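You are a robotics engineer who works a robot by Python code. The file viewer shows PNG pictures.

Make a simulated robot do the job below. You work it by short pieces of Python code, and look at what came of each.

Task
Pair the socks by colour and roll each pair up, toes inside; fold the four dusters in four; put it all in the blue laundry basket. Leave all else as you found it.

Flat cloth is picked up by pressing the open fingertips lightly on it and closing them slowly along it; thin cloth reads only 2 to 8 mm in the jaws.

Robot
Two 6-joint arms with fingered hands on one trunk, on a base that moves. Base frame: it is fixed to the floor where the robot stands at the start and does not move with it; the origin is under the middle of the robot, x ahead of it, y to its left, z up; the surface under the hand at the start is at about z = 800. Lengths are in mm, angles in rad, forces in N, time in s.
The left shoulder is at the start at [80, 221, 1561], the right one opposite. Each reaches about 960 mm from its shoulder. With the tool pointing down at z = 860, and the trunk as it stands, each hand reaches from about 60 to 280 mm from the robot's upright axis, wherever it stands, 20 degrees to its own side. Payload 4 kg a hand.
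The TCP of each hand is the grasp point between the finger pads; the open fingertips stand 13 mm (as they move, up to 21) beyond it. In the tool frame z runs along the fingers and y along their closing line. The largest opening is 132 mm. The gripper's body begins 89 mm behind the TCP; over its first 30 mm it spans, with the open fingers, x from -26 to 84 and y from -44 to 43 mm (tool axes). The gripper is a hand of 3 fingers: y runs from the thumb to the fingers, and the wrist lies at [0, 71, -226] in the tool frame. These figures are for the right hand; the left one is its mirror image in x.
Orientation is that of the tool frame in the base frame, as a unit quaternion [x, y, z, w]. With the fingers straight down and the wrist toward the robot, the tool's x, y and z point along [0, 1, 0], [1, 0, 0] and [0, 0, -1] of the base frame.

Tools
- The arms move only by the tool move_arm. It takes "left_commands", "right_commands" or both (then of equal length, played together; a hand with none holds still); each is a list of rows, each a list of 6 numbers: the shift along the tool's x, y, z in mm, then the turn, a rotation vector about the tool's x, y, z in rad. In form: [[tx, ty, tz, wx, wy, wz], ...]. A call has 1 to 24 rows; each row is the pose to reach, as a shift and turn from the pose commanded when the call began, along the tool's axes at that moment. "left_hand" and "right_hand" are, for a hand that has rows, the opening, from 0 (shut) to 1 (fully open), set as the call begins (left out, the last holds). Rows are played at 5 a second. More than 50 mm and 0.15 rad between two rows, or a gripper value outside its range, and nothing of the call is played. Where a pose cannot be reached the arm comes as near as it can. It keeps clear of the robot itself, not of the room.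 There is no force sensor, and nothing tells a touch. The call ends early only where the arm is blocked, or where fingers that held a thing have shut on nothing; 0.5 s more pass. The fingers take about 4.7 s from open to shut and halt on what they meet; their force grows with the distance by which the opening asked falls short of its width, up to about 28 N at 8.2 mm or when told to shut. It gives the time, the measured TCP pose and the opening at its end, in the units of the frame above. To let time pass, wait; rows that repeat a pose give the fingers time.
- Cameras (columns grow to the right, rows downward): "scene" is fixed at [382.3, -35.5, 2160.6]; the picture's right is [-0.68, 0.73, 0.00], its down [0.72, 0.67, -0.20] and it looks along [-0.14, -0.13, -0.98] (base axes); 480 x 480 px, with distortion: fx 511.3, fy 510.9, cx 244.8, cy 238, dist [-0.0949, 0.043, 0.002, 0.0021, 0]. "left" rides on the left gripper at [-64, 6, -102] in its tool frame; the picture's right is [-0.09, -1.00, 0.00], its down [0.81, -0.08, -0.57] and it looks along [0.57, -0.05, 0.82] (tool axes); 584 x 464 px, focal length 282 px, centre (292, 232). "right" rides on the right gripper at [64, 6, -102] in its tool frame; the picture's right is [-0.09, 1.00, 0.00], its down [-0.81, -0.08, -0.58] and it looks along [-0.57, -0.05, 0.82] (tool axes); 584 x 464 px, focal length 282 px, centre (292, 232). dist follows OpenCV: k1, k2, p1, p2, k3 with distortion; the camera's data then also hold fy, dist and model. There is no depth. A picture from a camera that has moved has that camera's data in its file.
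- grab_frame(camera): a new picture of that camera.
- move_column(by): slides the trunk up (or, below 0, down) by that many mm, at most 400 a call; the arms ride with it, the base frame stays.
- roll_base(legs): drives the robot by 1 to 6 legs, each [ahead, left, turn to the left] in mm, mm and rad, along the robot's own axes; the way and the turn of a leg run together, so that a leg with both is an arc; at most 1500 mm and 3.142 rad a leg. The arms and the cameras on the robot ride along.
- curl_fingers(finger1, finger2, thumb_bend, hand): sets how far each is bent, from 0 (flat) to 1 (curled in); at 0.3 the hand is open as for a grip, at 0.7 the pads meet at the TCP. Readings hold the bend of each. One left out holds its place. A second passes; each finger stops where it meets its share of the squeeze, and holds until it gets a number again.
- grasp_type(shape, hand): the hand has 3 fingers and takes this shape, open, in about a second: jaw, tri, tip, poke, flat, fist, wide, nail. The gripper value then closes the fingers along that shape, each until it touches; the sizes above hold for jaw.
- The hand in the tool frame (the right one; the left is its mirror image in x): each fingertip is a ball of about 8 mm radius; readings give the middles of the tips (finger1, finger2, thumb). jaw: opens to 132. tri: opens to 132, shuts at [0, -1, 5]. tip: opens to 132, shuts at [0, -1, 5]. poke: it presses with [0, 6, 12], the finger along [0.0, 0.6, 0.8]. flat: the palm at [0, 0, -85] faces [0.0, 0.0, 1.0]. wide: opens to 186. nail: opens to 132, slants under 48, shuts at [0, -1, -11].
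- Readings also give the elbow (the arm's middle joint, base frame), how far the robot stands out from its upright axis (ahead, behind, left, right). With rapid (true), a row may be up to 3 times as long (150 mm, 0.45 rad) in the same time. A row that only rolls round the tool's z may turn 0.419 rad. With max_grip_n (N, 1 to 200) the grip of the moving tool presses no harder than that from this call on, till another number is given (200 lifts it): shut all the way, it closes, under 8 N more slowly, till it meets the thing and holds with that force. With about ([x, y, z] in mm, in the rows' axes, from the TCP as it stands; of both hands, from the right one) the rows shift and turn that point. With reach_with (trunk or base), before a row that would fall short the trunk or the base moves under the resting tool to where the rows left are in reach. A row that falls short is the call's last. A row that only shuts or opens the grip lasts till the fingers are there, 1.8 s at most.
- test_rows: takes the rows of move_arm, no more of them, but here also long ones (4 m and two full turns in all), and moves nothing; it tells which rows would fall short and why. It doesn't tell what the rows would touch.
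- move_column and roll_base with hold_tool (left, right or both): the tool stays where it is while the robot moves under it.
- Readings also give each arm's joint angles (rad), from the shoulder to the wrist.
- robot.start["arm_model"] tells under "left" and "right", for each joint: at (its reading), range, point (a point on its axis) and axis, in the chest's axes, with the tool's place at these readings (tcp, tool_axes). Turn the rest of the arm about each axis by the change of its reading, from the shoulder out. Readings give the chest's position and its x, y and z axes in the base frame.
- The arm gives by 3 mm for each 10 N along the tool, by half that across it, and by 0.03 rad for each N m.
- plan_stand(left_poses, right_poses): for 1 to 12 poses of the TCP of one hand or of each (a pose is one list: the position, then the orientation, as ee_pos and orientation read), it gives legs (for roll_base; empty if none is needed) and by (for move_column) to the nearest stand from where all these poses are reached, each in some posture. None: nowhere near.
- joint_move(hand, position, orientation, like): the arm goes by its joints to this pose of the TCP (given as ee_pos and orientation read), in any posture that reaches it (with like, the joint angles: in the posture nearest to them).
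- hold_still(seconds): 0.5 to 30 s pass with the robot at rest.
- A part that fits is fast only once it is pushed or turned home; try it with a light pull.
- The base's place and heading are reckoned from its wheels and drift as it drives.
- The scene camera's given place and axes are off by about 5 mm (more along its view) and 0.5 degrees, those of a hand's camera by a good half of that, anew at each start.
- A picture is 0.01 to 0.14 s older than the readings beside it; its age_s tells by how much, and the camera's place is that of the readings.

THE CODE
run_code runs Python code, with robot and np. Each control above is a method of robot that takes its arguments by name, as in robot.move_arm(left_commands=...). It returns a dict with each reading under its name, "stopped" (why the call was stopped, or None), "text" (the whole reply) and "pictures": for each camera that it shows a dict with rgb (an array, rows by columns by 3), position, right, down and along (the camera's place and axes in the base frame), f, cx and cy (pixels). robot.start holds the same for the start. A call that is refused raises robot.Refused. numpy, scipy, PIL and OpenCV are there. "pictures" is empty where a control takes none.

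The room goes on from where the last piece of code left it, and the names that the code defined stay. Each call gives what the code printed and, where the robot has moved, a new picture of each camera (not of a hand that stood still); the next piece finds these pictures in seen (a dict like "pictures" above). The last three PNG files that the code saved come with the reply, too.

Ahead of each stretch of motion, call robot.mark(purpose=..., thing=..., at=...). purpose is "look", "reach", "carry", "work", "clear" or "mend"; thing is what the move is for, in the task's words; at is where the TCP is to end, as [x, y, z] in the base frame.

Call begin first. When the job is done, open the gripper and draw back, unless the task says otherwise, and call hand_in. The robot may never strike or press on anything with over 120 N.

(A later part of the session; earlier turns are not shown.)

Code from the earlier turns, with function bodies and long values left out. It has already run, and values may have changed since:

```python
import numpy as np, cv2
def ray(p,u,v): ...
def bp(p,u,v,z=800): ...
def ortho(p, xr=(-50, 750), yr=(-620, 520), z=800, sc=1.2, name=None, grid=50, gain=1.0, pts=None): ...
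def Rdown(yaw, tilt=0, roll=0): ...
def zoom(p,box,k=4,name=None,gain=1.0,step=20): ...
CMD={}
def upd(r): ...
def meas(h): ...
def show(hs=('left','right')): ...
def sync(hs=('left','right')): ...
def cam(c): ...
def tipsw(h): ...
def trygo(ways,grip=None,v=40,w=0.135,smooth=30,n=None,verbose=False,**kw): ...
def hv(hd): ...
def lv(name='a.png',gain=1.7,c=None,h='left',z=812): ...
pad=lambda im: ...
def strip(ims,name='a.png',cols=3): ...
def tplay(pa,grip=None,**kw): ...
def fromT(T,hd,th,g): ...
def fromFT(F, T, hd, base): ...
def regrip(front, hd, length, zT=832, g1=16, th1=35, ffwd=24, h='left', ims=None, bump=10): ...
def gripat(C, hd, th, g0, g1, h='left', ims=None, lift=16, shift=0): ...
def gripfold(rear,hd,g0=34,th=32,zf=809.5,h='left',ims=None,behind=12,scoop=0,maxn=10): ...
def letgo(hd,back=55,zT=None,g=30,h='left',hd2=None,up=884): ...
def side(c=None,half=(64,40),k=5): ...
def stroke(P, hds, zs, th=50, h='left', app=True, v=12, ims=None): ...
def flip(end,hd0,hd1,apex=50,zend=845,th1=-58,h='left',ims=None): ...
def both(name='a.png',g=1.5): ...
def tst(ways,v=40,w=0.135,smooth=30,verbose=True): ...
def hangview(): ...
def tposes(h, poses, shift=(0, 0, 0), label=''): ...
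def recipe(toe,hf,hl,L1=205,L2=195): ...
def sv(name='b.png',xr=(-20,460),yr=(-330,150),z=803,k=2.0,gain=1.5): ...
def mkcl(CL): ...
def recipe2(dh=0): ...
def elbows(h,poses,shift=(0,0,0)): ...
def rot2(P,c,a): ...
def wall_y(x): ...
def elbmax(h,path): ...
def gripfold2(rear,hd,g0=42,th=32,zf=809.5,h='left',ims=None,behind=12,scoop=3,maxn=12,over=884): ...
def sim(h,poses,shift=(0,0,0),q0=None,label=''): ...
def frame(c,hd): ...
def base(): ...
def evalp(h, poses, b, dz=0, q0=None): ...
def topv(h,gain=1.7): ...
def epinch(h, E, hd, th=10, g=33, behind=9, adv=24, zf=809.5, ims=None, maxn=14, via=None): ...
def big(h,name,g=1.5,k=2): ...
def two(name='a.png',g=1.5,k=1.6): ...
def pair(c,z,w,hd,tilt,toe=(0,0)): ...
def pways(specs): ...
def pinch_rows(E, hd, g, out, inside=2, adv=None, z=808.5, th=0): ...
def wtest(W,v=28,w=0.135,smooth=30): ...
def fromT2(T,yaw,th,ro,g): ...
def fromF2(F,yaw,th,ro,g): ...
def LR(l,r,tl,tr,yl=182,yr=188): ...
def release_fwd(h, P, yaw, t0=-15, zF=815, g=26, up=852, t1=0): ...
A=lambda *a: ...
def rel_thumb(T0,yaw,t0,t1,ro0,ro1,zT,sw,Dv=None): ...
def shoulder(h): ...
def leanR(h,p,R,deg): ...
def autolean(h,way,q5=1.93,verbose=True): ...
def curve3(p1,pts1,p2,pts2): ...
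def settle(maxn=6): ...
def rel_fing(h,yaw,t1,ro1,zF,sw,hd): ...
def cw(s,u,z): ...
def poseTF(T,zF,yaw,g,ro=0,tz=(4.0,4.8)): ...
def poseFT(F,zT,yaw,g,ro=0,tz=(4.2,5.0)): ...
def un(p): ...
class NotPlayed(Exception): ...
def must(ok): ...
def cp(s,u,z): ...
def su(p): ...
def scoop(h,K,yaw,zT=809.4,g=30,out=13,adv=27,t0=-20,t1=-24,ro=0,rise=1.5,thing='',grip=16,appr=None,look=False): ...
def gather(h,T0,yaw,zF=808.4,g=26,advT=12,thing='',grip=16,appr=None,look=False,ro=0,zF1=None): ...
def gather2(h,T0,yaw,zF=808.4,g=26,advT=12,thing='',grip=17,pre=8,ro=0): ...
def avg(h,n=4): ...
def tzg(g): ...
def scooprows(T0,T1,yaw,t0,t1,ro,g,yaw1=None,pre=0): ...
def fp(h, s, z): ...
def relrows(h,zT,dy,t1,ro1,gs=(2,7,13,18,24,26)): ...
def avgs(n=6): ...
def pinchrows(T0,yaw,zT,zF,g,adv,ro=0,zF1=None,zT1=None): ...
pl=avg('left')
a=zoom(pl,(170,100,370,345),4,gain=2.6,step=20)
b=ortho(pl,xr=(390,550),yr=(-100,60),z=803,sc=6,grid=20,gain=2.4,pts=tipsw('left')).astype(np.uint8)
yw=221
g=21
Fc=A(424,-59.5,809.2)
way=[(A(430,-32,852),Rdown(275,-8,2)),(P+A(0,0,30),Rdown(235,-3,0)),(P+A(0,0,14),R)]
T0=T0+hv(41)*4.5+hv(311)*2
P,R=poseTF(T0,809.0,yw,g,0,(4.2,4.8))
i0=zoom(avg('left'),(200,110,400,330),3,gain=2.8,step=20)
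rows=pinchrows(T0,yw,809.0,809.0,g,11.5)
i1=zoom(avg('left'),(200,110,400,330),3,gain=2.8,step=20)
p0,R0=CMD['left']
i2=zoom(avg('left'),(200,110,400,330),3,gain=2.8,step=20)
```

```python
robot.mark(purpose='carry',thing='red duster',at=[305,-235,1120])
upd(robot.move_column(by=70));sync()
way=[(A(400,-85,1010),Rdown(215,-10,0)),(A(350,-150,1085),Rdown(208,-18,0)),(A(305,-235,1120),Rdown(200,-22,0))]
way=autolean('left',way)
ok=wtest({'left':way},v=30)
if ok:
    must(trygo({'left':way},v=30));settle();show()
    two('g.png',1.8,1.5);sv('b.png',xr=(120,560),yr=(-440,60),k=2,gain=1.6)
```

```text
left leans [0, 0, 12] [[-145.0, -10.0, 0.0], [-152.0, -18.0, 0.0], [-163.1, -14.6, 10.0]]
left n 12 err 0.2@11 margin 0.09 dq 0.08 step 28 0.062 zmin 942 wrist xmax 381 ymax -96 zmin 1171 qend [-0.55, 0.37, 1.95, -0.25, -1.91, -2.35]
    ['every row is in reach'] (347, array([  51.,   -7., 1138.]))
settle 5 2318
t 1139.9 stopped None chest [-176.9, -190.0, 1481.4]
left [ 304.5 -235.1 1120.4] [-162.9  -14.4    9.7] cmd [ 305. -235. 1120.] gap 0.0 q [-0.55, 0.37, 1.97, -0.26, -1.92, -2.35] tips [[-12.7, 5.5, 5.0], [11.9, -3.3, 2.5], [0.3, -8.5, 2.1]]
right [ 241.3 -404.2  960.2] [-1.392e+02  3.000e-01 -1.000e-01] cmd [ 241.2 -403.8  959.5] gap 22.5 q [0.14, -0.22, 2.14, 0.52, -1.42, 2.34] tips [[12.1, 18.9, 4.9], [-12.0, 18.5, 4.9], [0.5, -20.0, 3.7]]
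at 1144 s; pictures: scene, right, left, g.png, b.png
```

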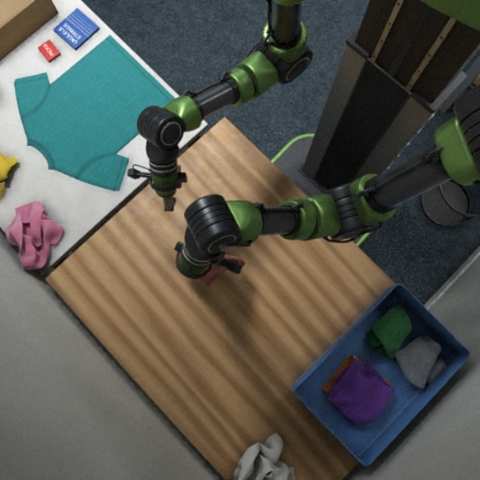

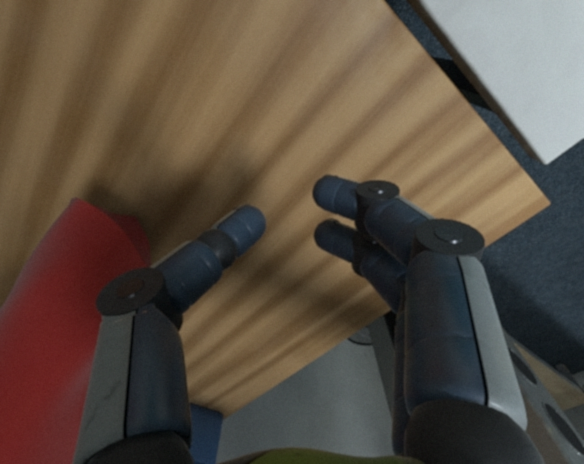

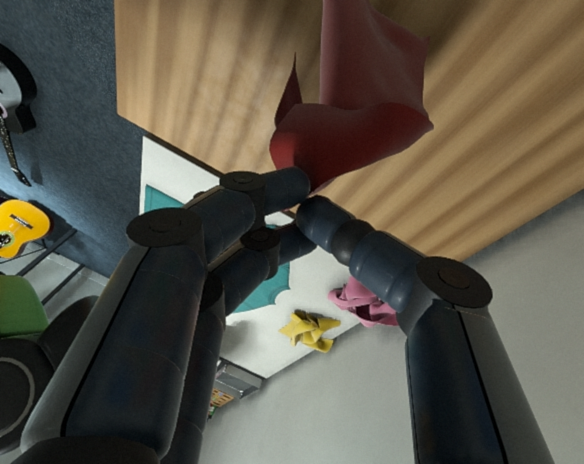

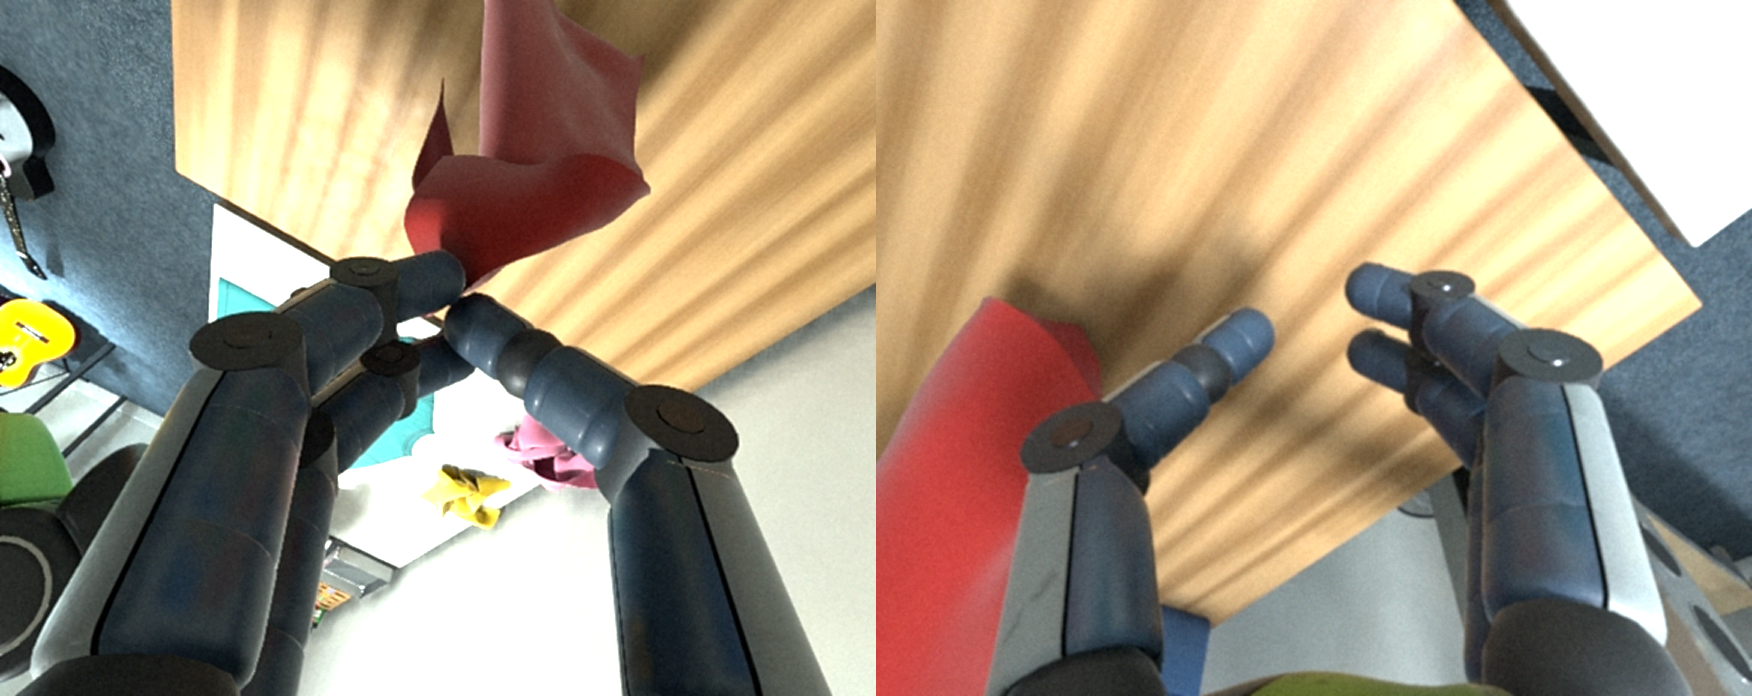

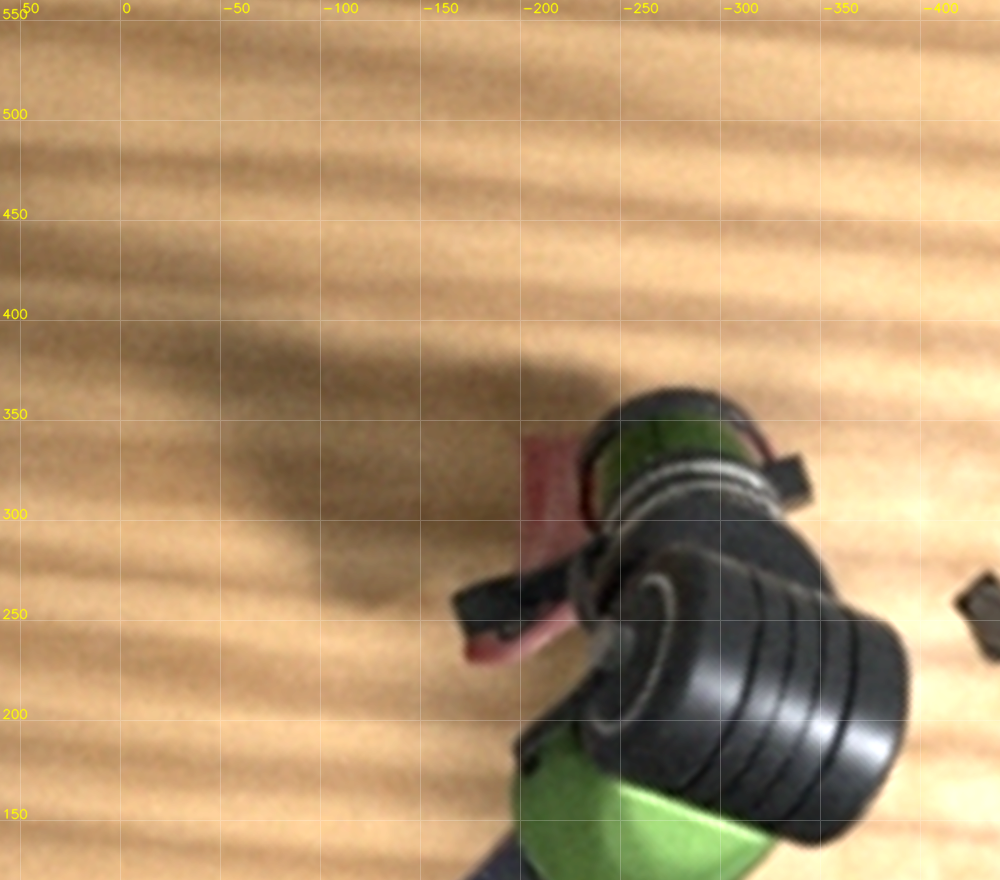

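```python
settle()
pl=avg('left',2);pr=avg('right',2)
a=zoom(pl,(240,0,460,230),4,gain=2.6,step=20)
b=zoom(pr,(0,170,230,464),3,gain=2.0,step=20)
strip([a,b],'s.png',2)
def atdist(p,u,v,P,d):
    o=np.array(p['position']);r=ray(p,u,v);w=o-P;b=w@r;D=b*b-(w@w-d*d);return o+r*(-b+np.sqrt(D))
Pn=meas('left')[0]
for uv in [(295,52),(325,0),(426,38),(432,128)]: print(uv,[np.round(atdist(pl,*uv,Pn,d)) for d in (120,240,320)])
```

```text
settle 3 0
(295, 52) [array([ 263., -210., 1011.]), array([ 242., -245.,  889.]), array([ 229., -267.,  811.])]
(325, 0) [array([ 270., -179., 1020.]), array([ 252., -196.,  890.]), array([ 240., -207.,  808.])]
(426, 38) [array([ 326., -171., 1021.]), array([ 346., -183.,  890.]), array([ 359., -191.,  808.])]
(432, 128) [array([ 361., -207., 1018.]), array([ 400., -241.,  900.]), array([ 425., -262.,  825.])]
at 1144 s; pictures: s.png
```

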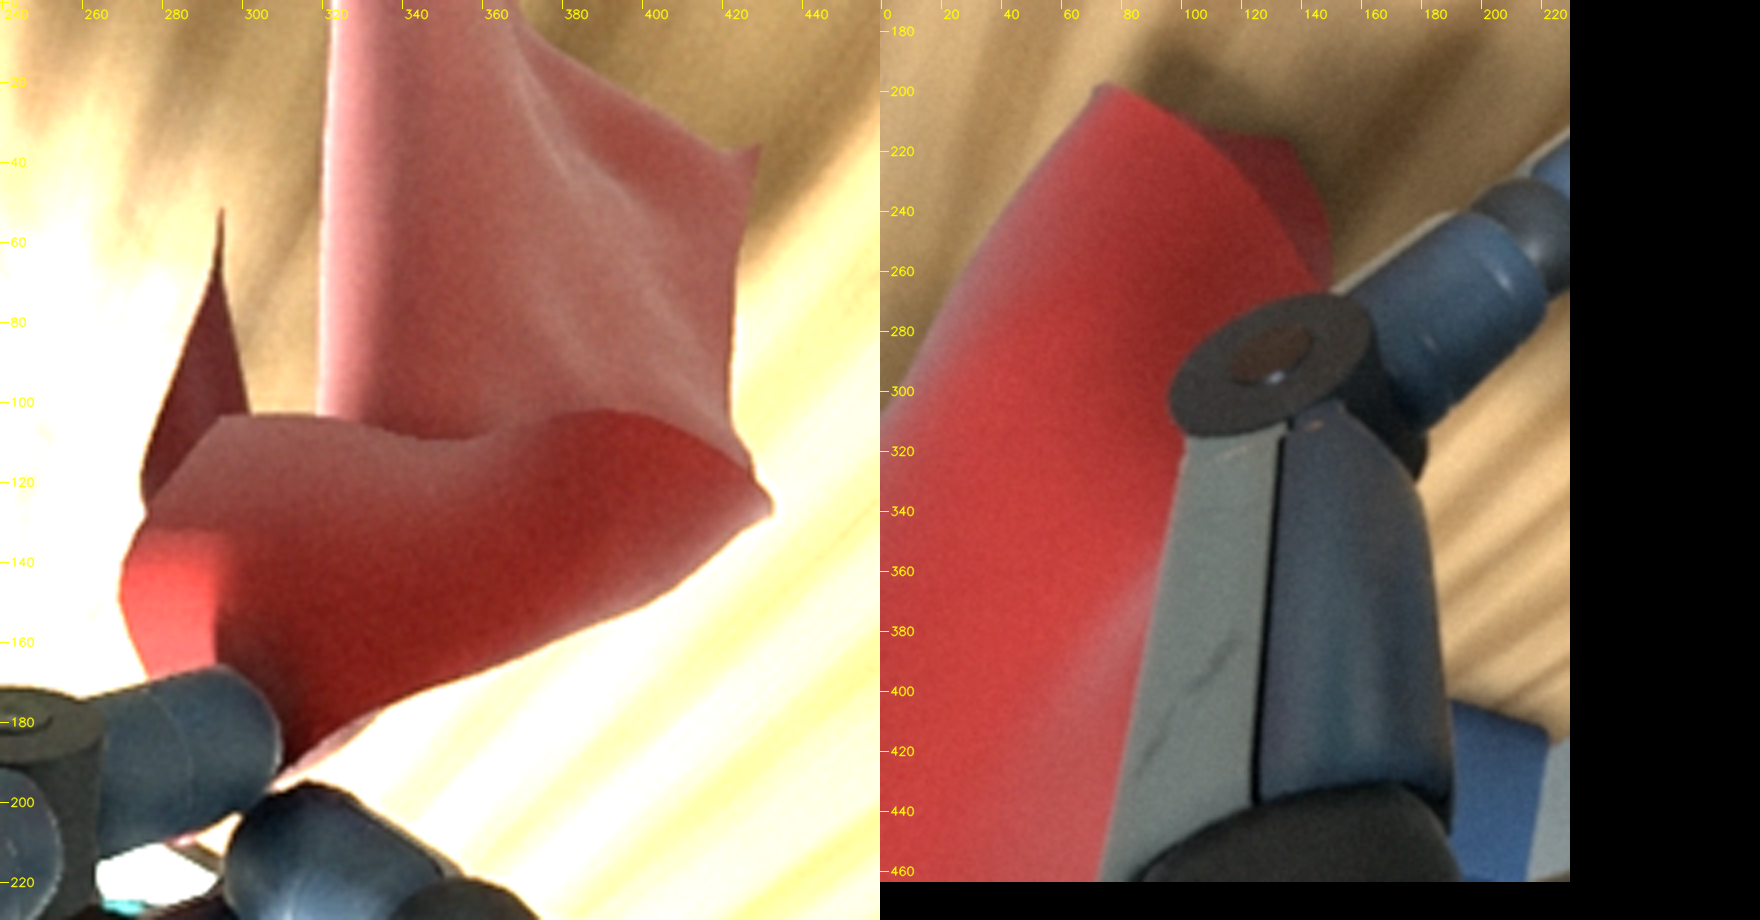

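```python
way=[(A(303,-195,1088),Rdown(198,-14,10)),(A(300,-120,1025),Rdown(199,-10,10)),(A(297,-45,955),Rdown(200,-6,10)),(A(295,22,885),Rdown(202,-3,10))]
ok=wtest({'left':way},v=26)
if ok:
    robot.mark(purpose='work',thing='red duster',at=way[-1][0].tolist())
    must(trygo({'left':way},v=26));show(('left',))
    two('g.png',1.8,1.5);ortho(avgs(),xr=(160,440),yr=(-360,60),z=808,sc=2.6,grid=20,gain=1.7,name='b.png')
```

```text
left n 15 err 0.2@14 margin 0.12 dq 0.07 step 25 0.018 zmin 885 wrist xmax 280 ymax 36 zmin 1111 qend [0.02, -0.15, 1.85, -0.11, -1.04, -2.68]
    ['every row is in reach'] (311, array([-119.,   32., 1105.]))
t 1148.0 stopped None chest [-177.5, -188.9, 1481.4]
left [295.2  22.2 885.8] [-158.2   -3.    10.2] cmd [295.  22. 885.] gap 0.0 q [0.02, -0.16, 1.86, -0.1, -1.04, -2.69] tips [[-12.7, 5.5, 5.0], [11.9, -3.3, 2.5], [0.3, -8.5, 2.1]]
at 1148 s; pictures: scene, left, g.png, b.png
```

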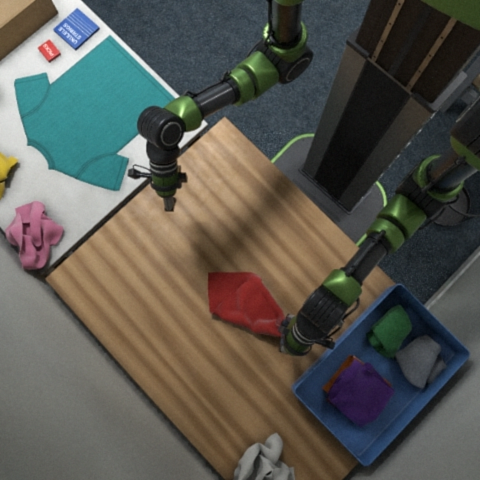

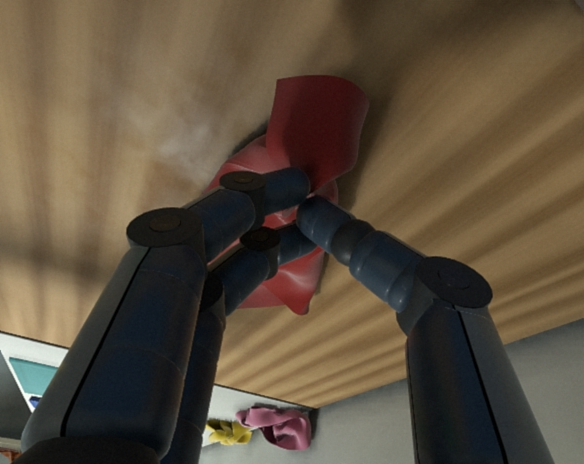

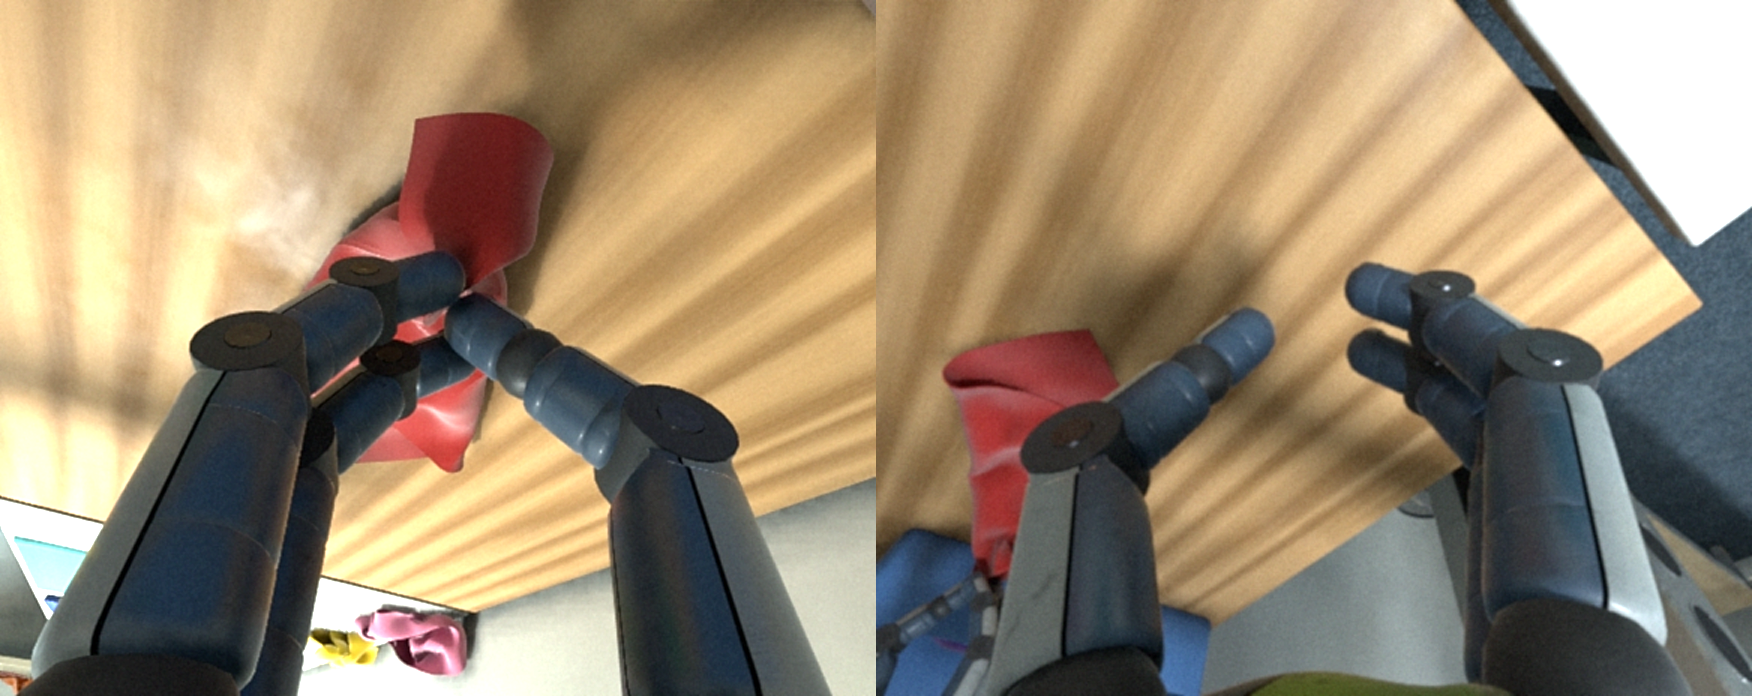

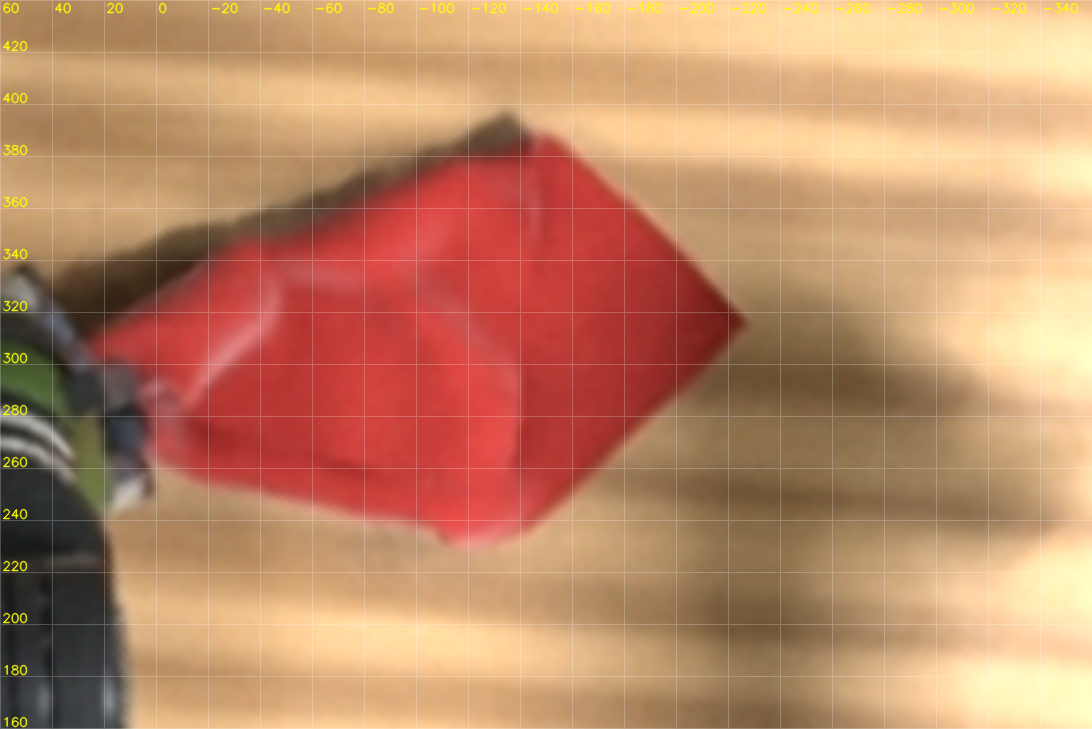

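```python
pl=avg('left');pr=avg('right')
a=zoom(pl,(195,60,395,330),4,gain=2.6,step=20)
b=zoom(pr,(20,200,190,420),5,gain=2.0,step=20)
strip([a,b],'t.png',2)
for uv in [(277,78),(368,97),(352,168),(304,313),(240,306),(218,175),(266,133)]: print(uv,np.round(bp(pl,*uv,803)),np.round(bp(pl,*uv,830)),np.round(bp(pl,*uv,860)))
```

```text
(277, 78) [268.  43. 803.] [267.  51. 830.] [266.  61. 860.]
(368, 97) [319.  59. 803.] [310.  65. 830.] [300.  71. 860.]
(352, 168) [338.  16. 803.] [326.  28. 830.] [313.  43. 860.]
(304, 313) [ 407. -178.  803.] [ 384. -135.  830.] [359. -87. 860.]
(240, 306) [ 334. -207.  803.] [ 323. -159.  830.] [ 311. -106.  860.]
(218, 175) [257. -37. 803.] [258. -16. 830.] [259.   7. 860.]
(266, 133) [275.  10. 803.] [273.  24. 830.] [271.  39. 860.]
at 1148 s; pictures: t.png
```

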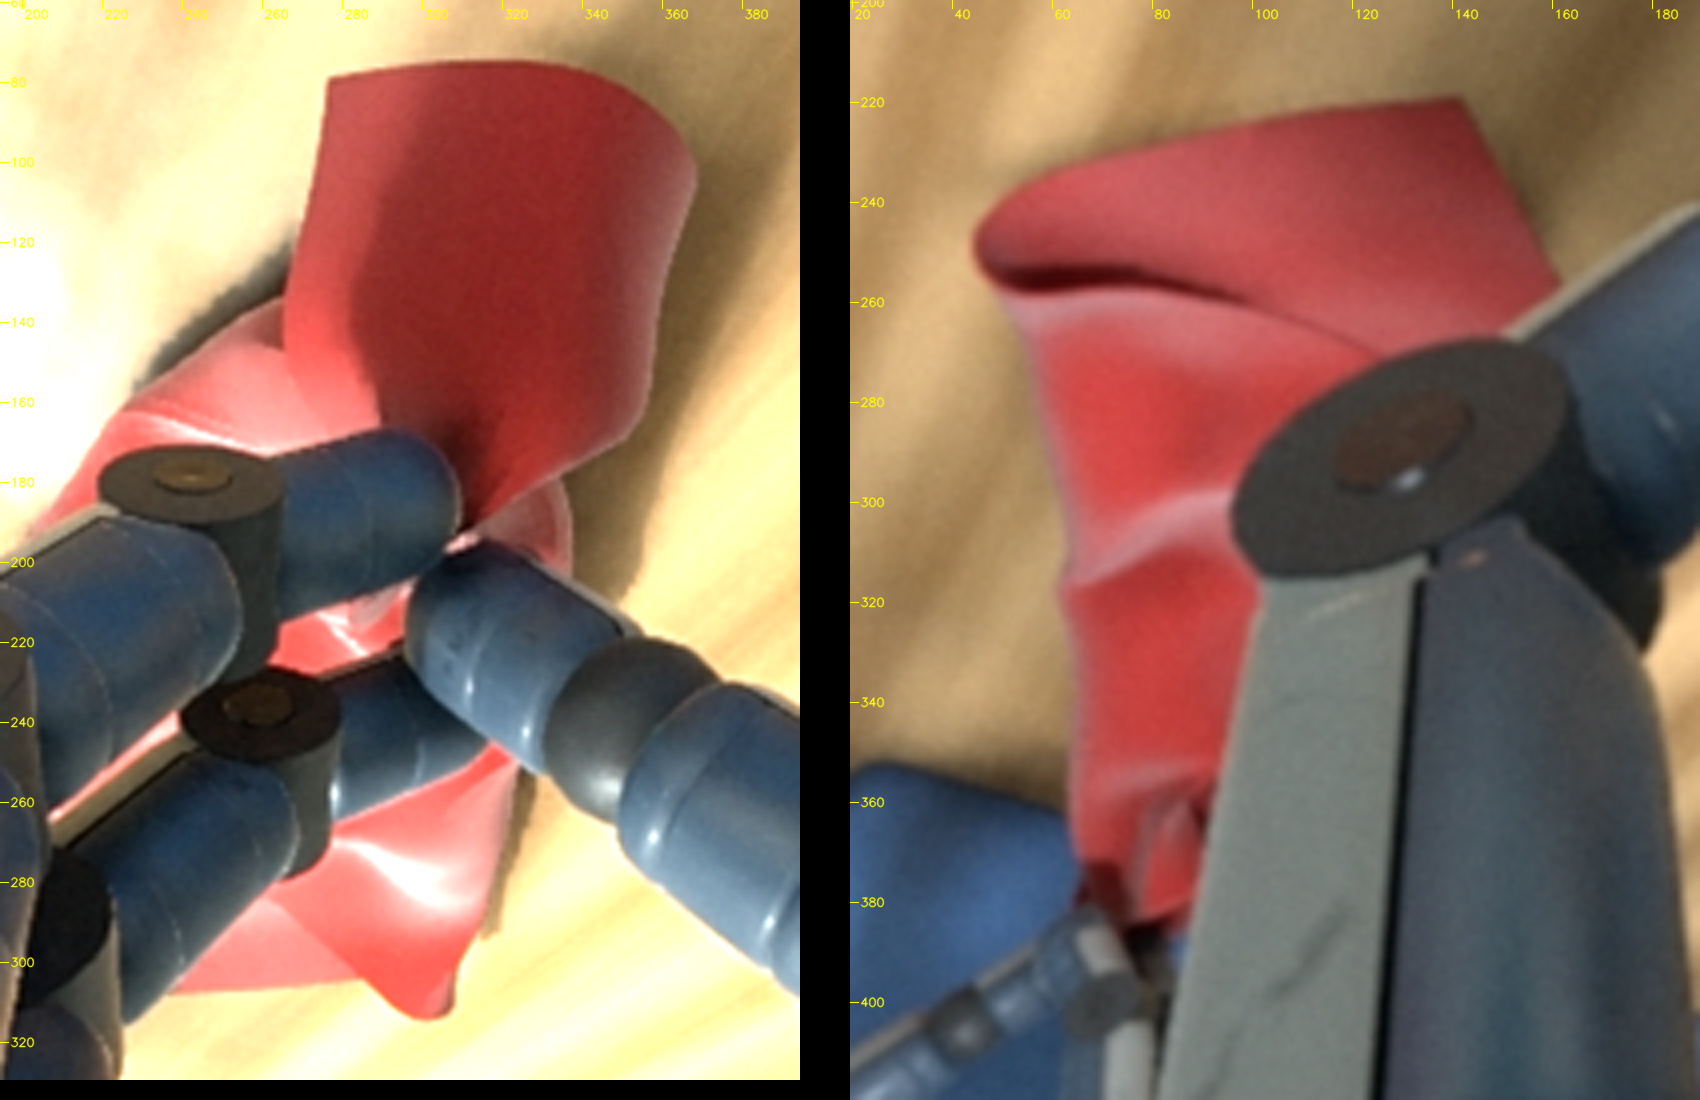

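```python
WR=[(A(243,-300,935),Rdown(224,0,0)),(A(246,-180,895),Rdown(230,0,0)),(A(250,-125,868),Rdown(233,0,0))]
ok=wtest({'right':WR},v=32)
if ok:
    robot.mark(purpose='reach',thing='red duster',at=WR[-1][0].tolist())
    must(trygo({'right':WR},v=32));show(('right',))
    big('right','a.png',2.0);pr=avg('right')
    ortho(pr,xr=(180,400),yr=(-240,40),z=808,sc=3.6,grid=20,gain=2.0,name='b.png',pts=tipsw('right'))
```

```text
right n 11 err 0.3@10 margin 0.21 dq 0.10 step 29 0.025 zmin 868 wrist xmax 207 ymax -181 zmin 1094 qend [-0.64, 0.01, 1.64, 0.23, -0.98, 2.79]
    ['every row is in reach'] 
t 1151.5 stopped None chest [-177.1, -188.2, 1481.4]
right [ 250.1 -125.2  870. ] [-1.268e+02  0.000e+00  1.000e-01] cmd [ 250. -125.  868.] gap 22.5 q [-0.65, 0.0, 1.65, 0.22, -0.98, 2.79] tips [[12.1, 18.9, 4.9], [-12.0, 18.5, 4.9], [0.5, -20.0, 3.7]]
at 1152 s; pictures: scene, right, a.png, b.png
```

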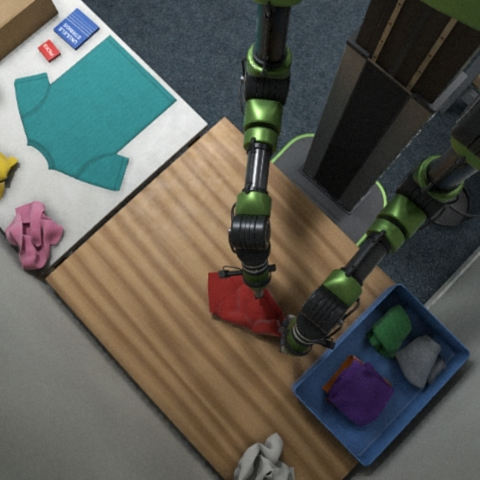

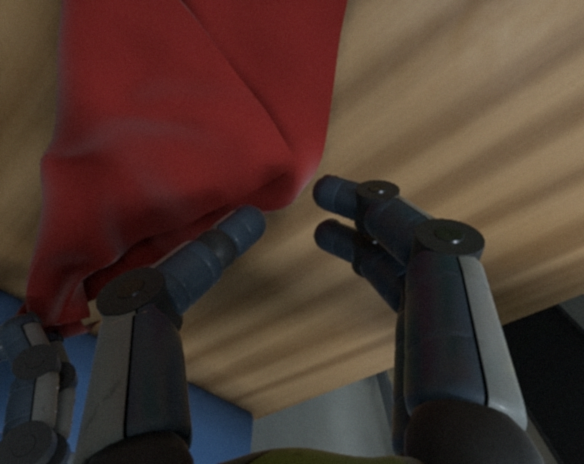

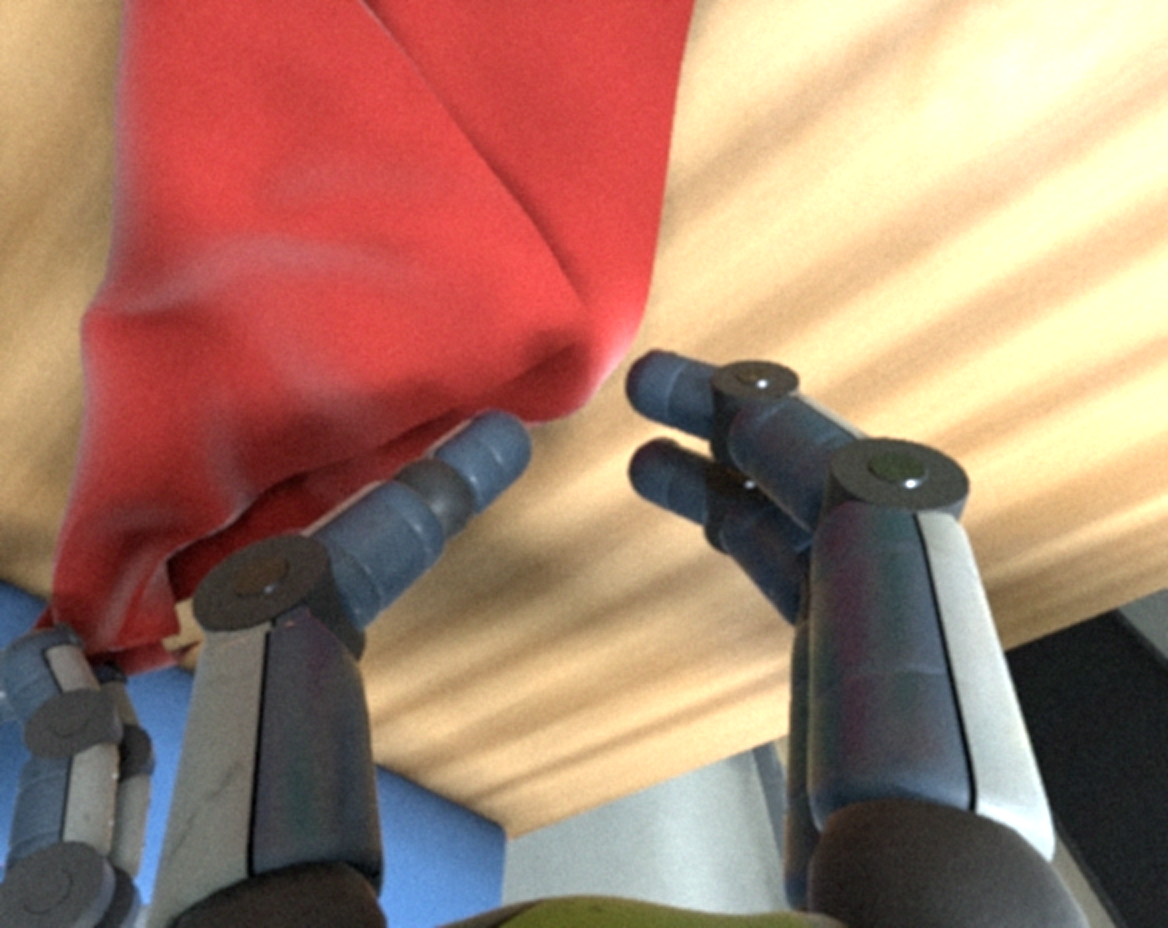

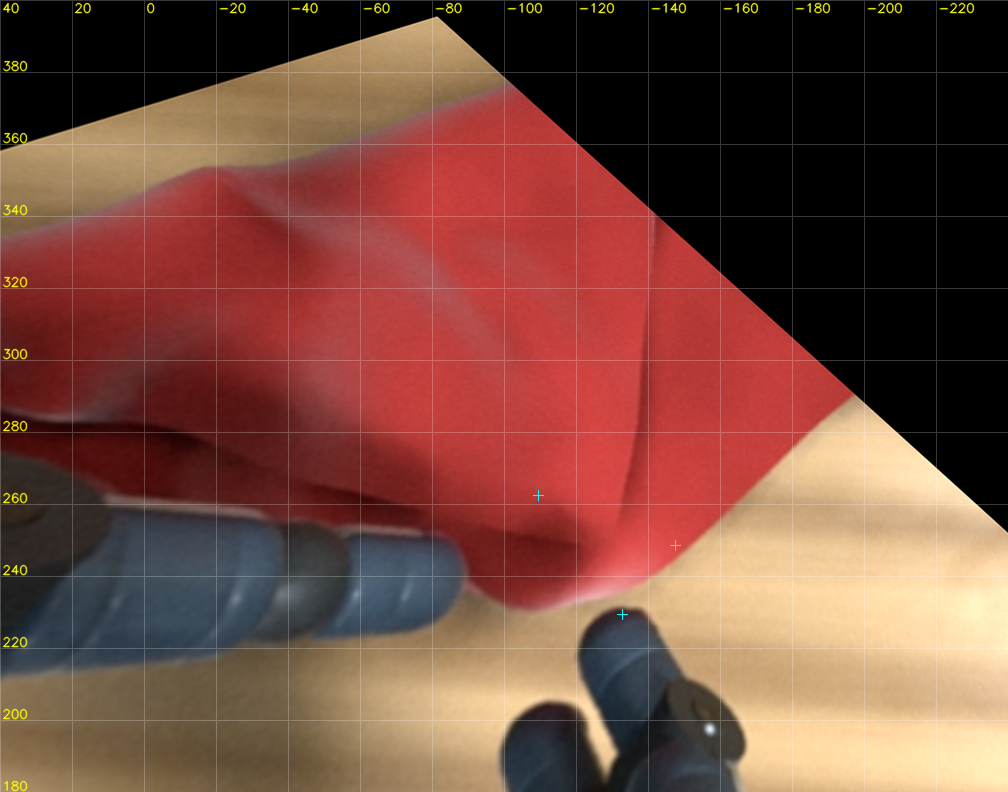

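```python
yw=230;g=22.5
Fc=A(264.5,-118,811.0);T0=Fc-hv(yw)*(g+17)
P,R=poseTF(T0,811.0,yw,g,0,(3.7,4.9))
robot.mark(purpose='reach',thing='red duster',at=P.tolist())
must(trygo({'right':[(P+A(-3,-3,32),R),(P+A(0,0,10),R),(P,R)]},v=14,smooth=10))
show(('right',));print(np.round(tipsw('right'),1));lv('a.png',2.4,h='right',z=808);
```

```text
t 1153.4 stopped None chest [-177.2, -188.1, 1481.4]
right [ 276.9 -102.8  817.4] [-1.3e+02 -1.5e+00 -1.0e-01] cmd [ 277.  -103.2  815.3] gap 22.5 q [-0.66, 0.13, 1.35, 0.18, -0.83, 2.85] tips [[12.1, 18.9, 4.9], [-12.0, 18.5, 4.9], [0.5, -20.0, 3.7]]
[[ 273.9 -125.1  813. ]
 [ 255.7 -109.4  813. ]
 [ 290.1  -87.9  813.2]]
at 1153 s; pictures: scene, right, a.png
```

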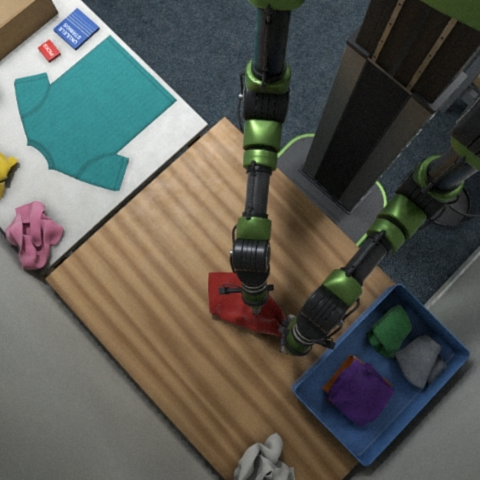

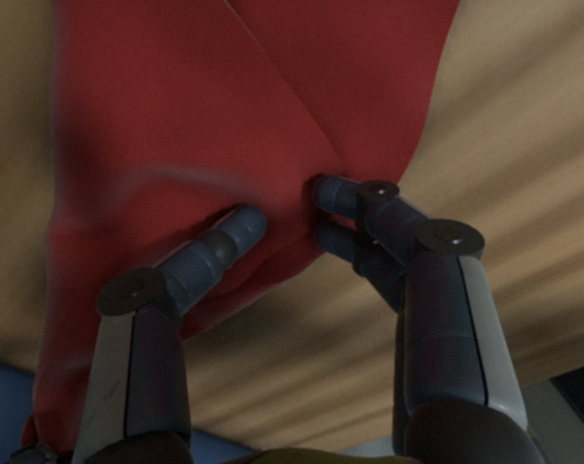

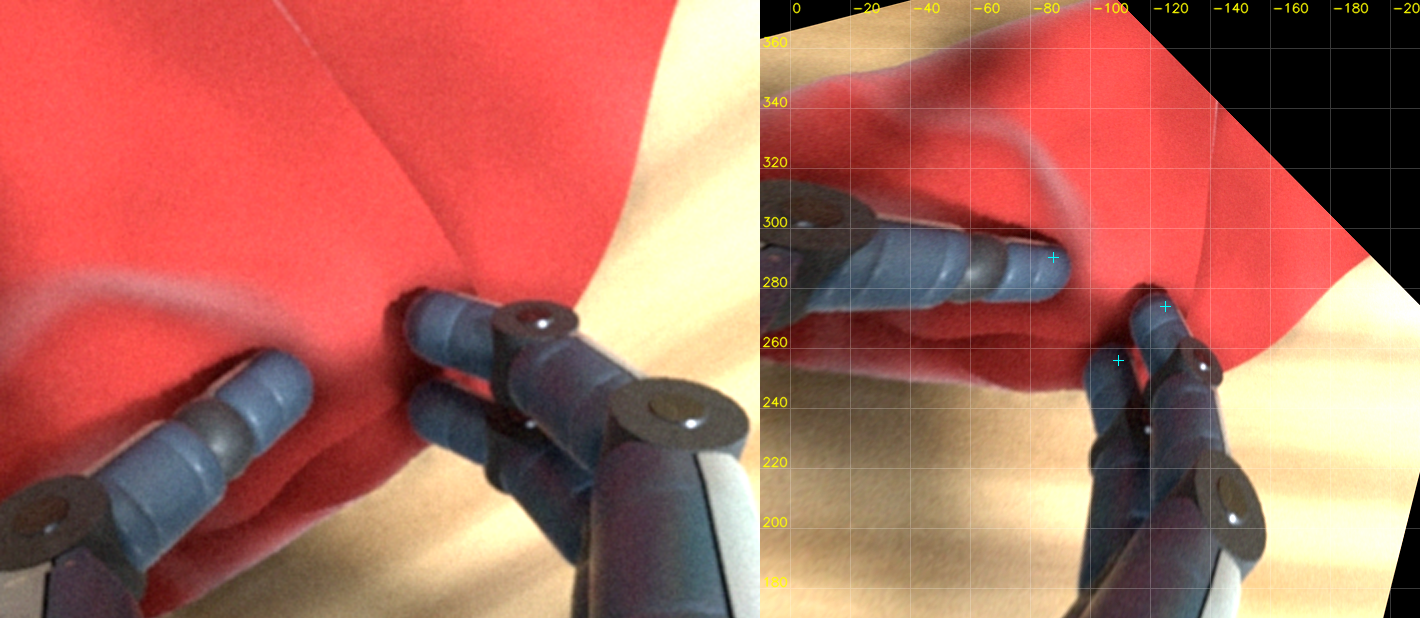

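```python
p0,R0=CMD['right']
T0=T0+A(10,1.5,0);T0[2]=808.4
P,R=poseTF(T0,808.4,yw,g,0,(3.7,4.9))
robot.mark(purpose='reach',thing='red duster',at=P.tolist())
must(tplay({'right':[(p0+A(0,0,9),R0),(p0+A(5,1,14),R0),(P+A(0,0,12),R),(P+A(0,0,4),R),(P,R)]}))
show(('right',));print(np.round(tipsw('right'),1));lv('a.png',2.4,h='right',z=808);
```

```text
t 1155.0 stopped None chest [-177.8, -188.3, 1481.5]
right [ 287.4 -101.2  817. ] [-130.1   -1.3    0. ] cmd [ 287.  -101.7  812.7] gap 21.5 q [-0.65, 0.15, 1.32, 0.19, -0.82, 2.83] tips [[12.1, 18.9, 4.9], [-12.0, 18.5, 4.9], [-0.4, -19.6, 3.6]]
[[ 284.4 -123.5  812.5]
 [ 266.2 -107.7  812.5]
 [ 299.7  -86.   812.9]]
at 1155 s; pictures: scene, right, a.png
```

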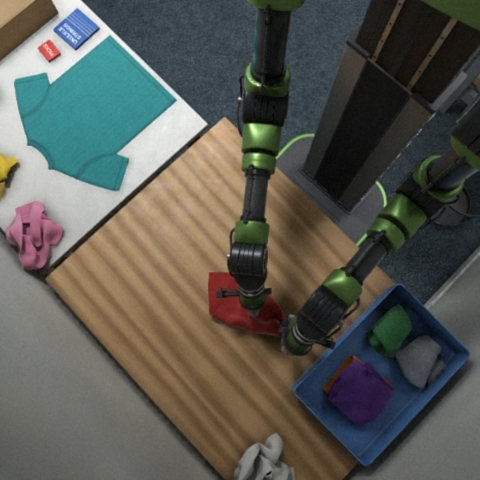

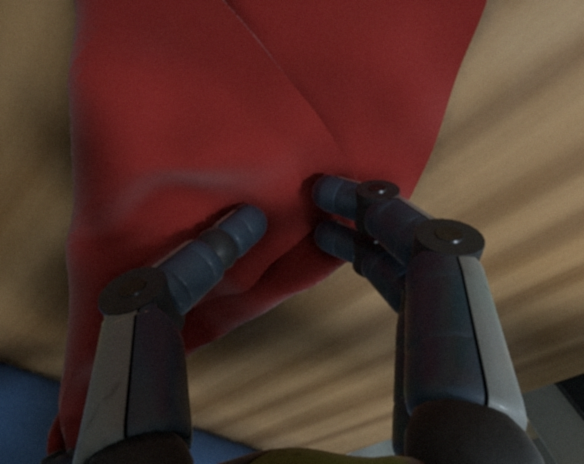

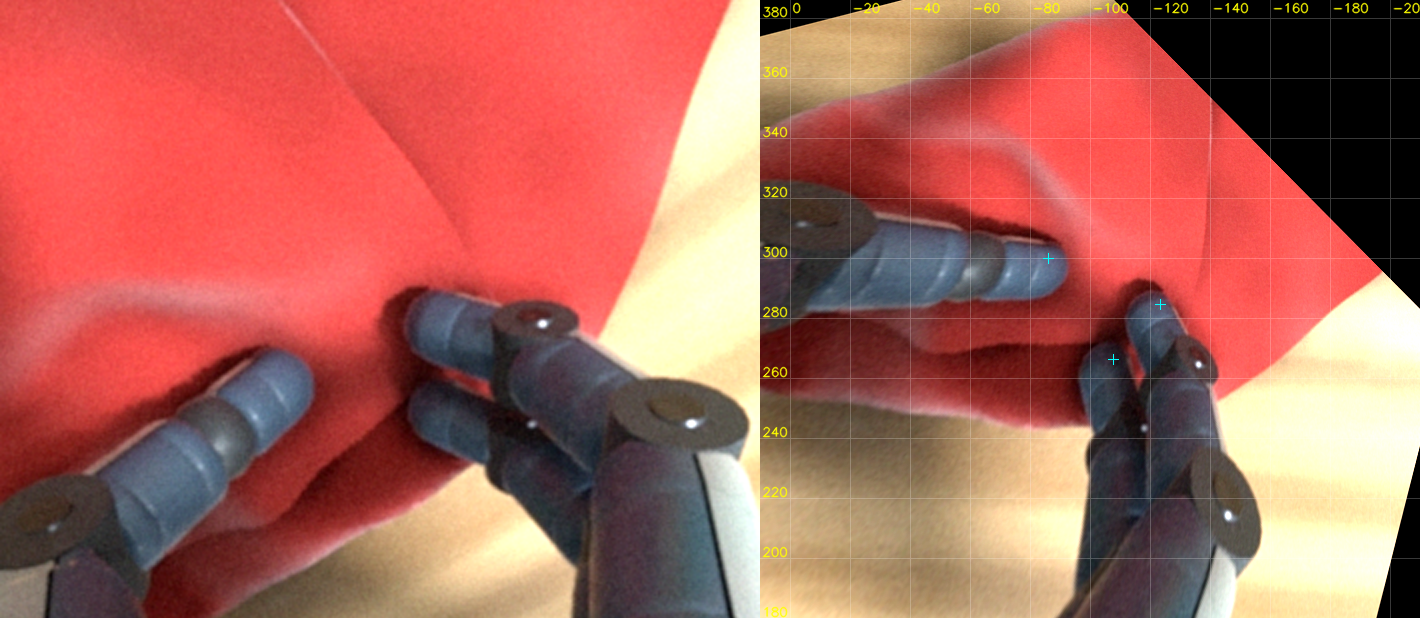

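```python
rows=pinchrows(T0+A(0,0,0),yw,809.0,810.0,22,10,ro=-6)
robot.mark(purpose='work',thing='red duster',at=rows[-1][0].tolist())
must(tplay({'right':rows},{'right':0},max_grip_n=18))
print(np.round(tipsw('right'),1));i1=zoom(cam('right'),(170,110,400,330),3,gain=2.4,step=20)
p0,R0=CMD['right']
robot.mark(purpose='carry',thing='red duster',at=(p0+A(-5,-10,55)).tolist())
must(trygo({'right':[(p0+A(0,-1,18),R0),(p0+A(-5,-12,55),Rdown(228,-3,-6))]},v=14,smooth=8))
show(('right',))
i2=zoom(avg('right'),(170,110,400,330),3,gain=2.4,step=20)
strip([i1,i2],'r.png',3);two('g.png',1.8,1.4)
```

```text
[[ 293.7 -113.4  811.9]
 [ 277.1  -94.4  815.3]
 [ 292.7  -95.9  814.6]]
t 1158.6 stopped None chest [-176.9, -188.1, 1481.4]
right [ 283.9 -111.9  871. ] [-131.9   -2.8   -6. ] cmd [ 284.  -111.9  869.2] gap 0.0 q [-0.59, 0.13, 1.5, 0.27, -1.03, 2.86] tips [[12.7, 7.4, 6.3], [-11.8, 1.6, 3.3], [-0.9, -3.5, 0.9]]
at 1159 s; pictures: scene, right, r.png, g.png
```

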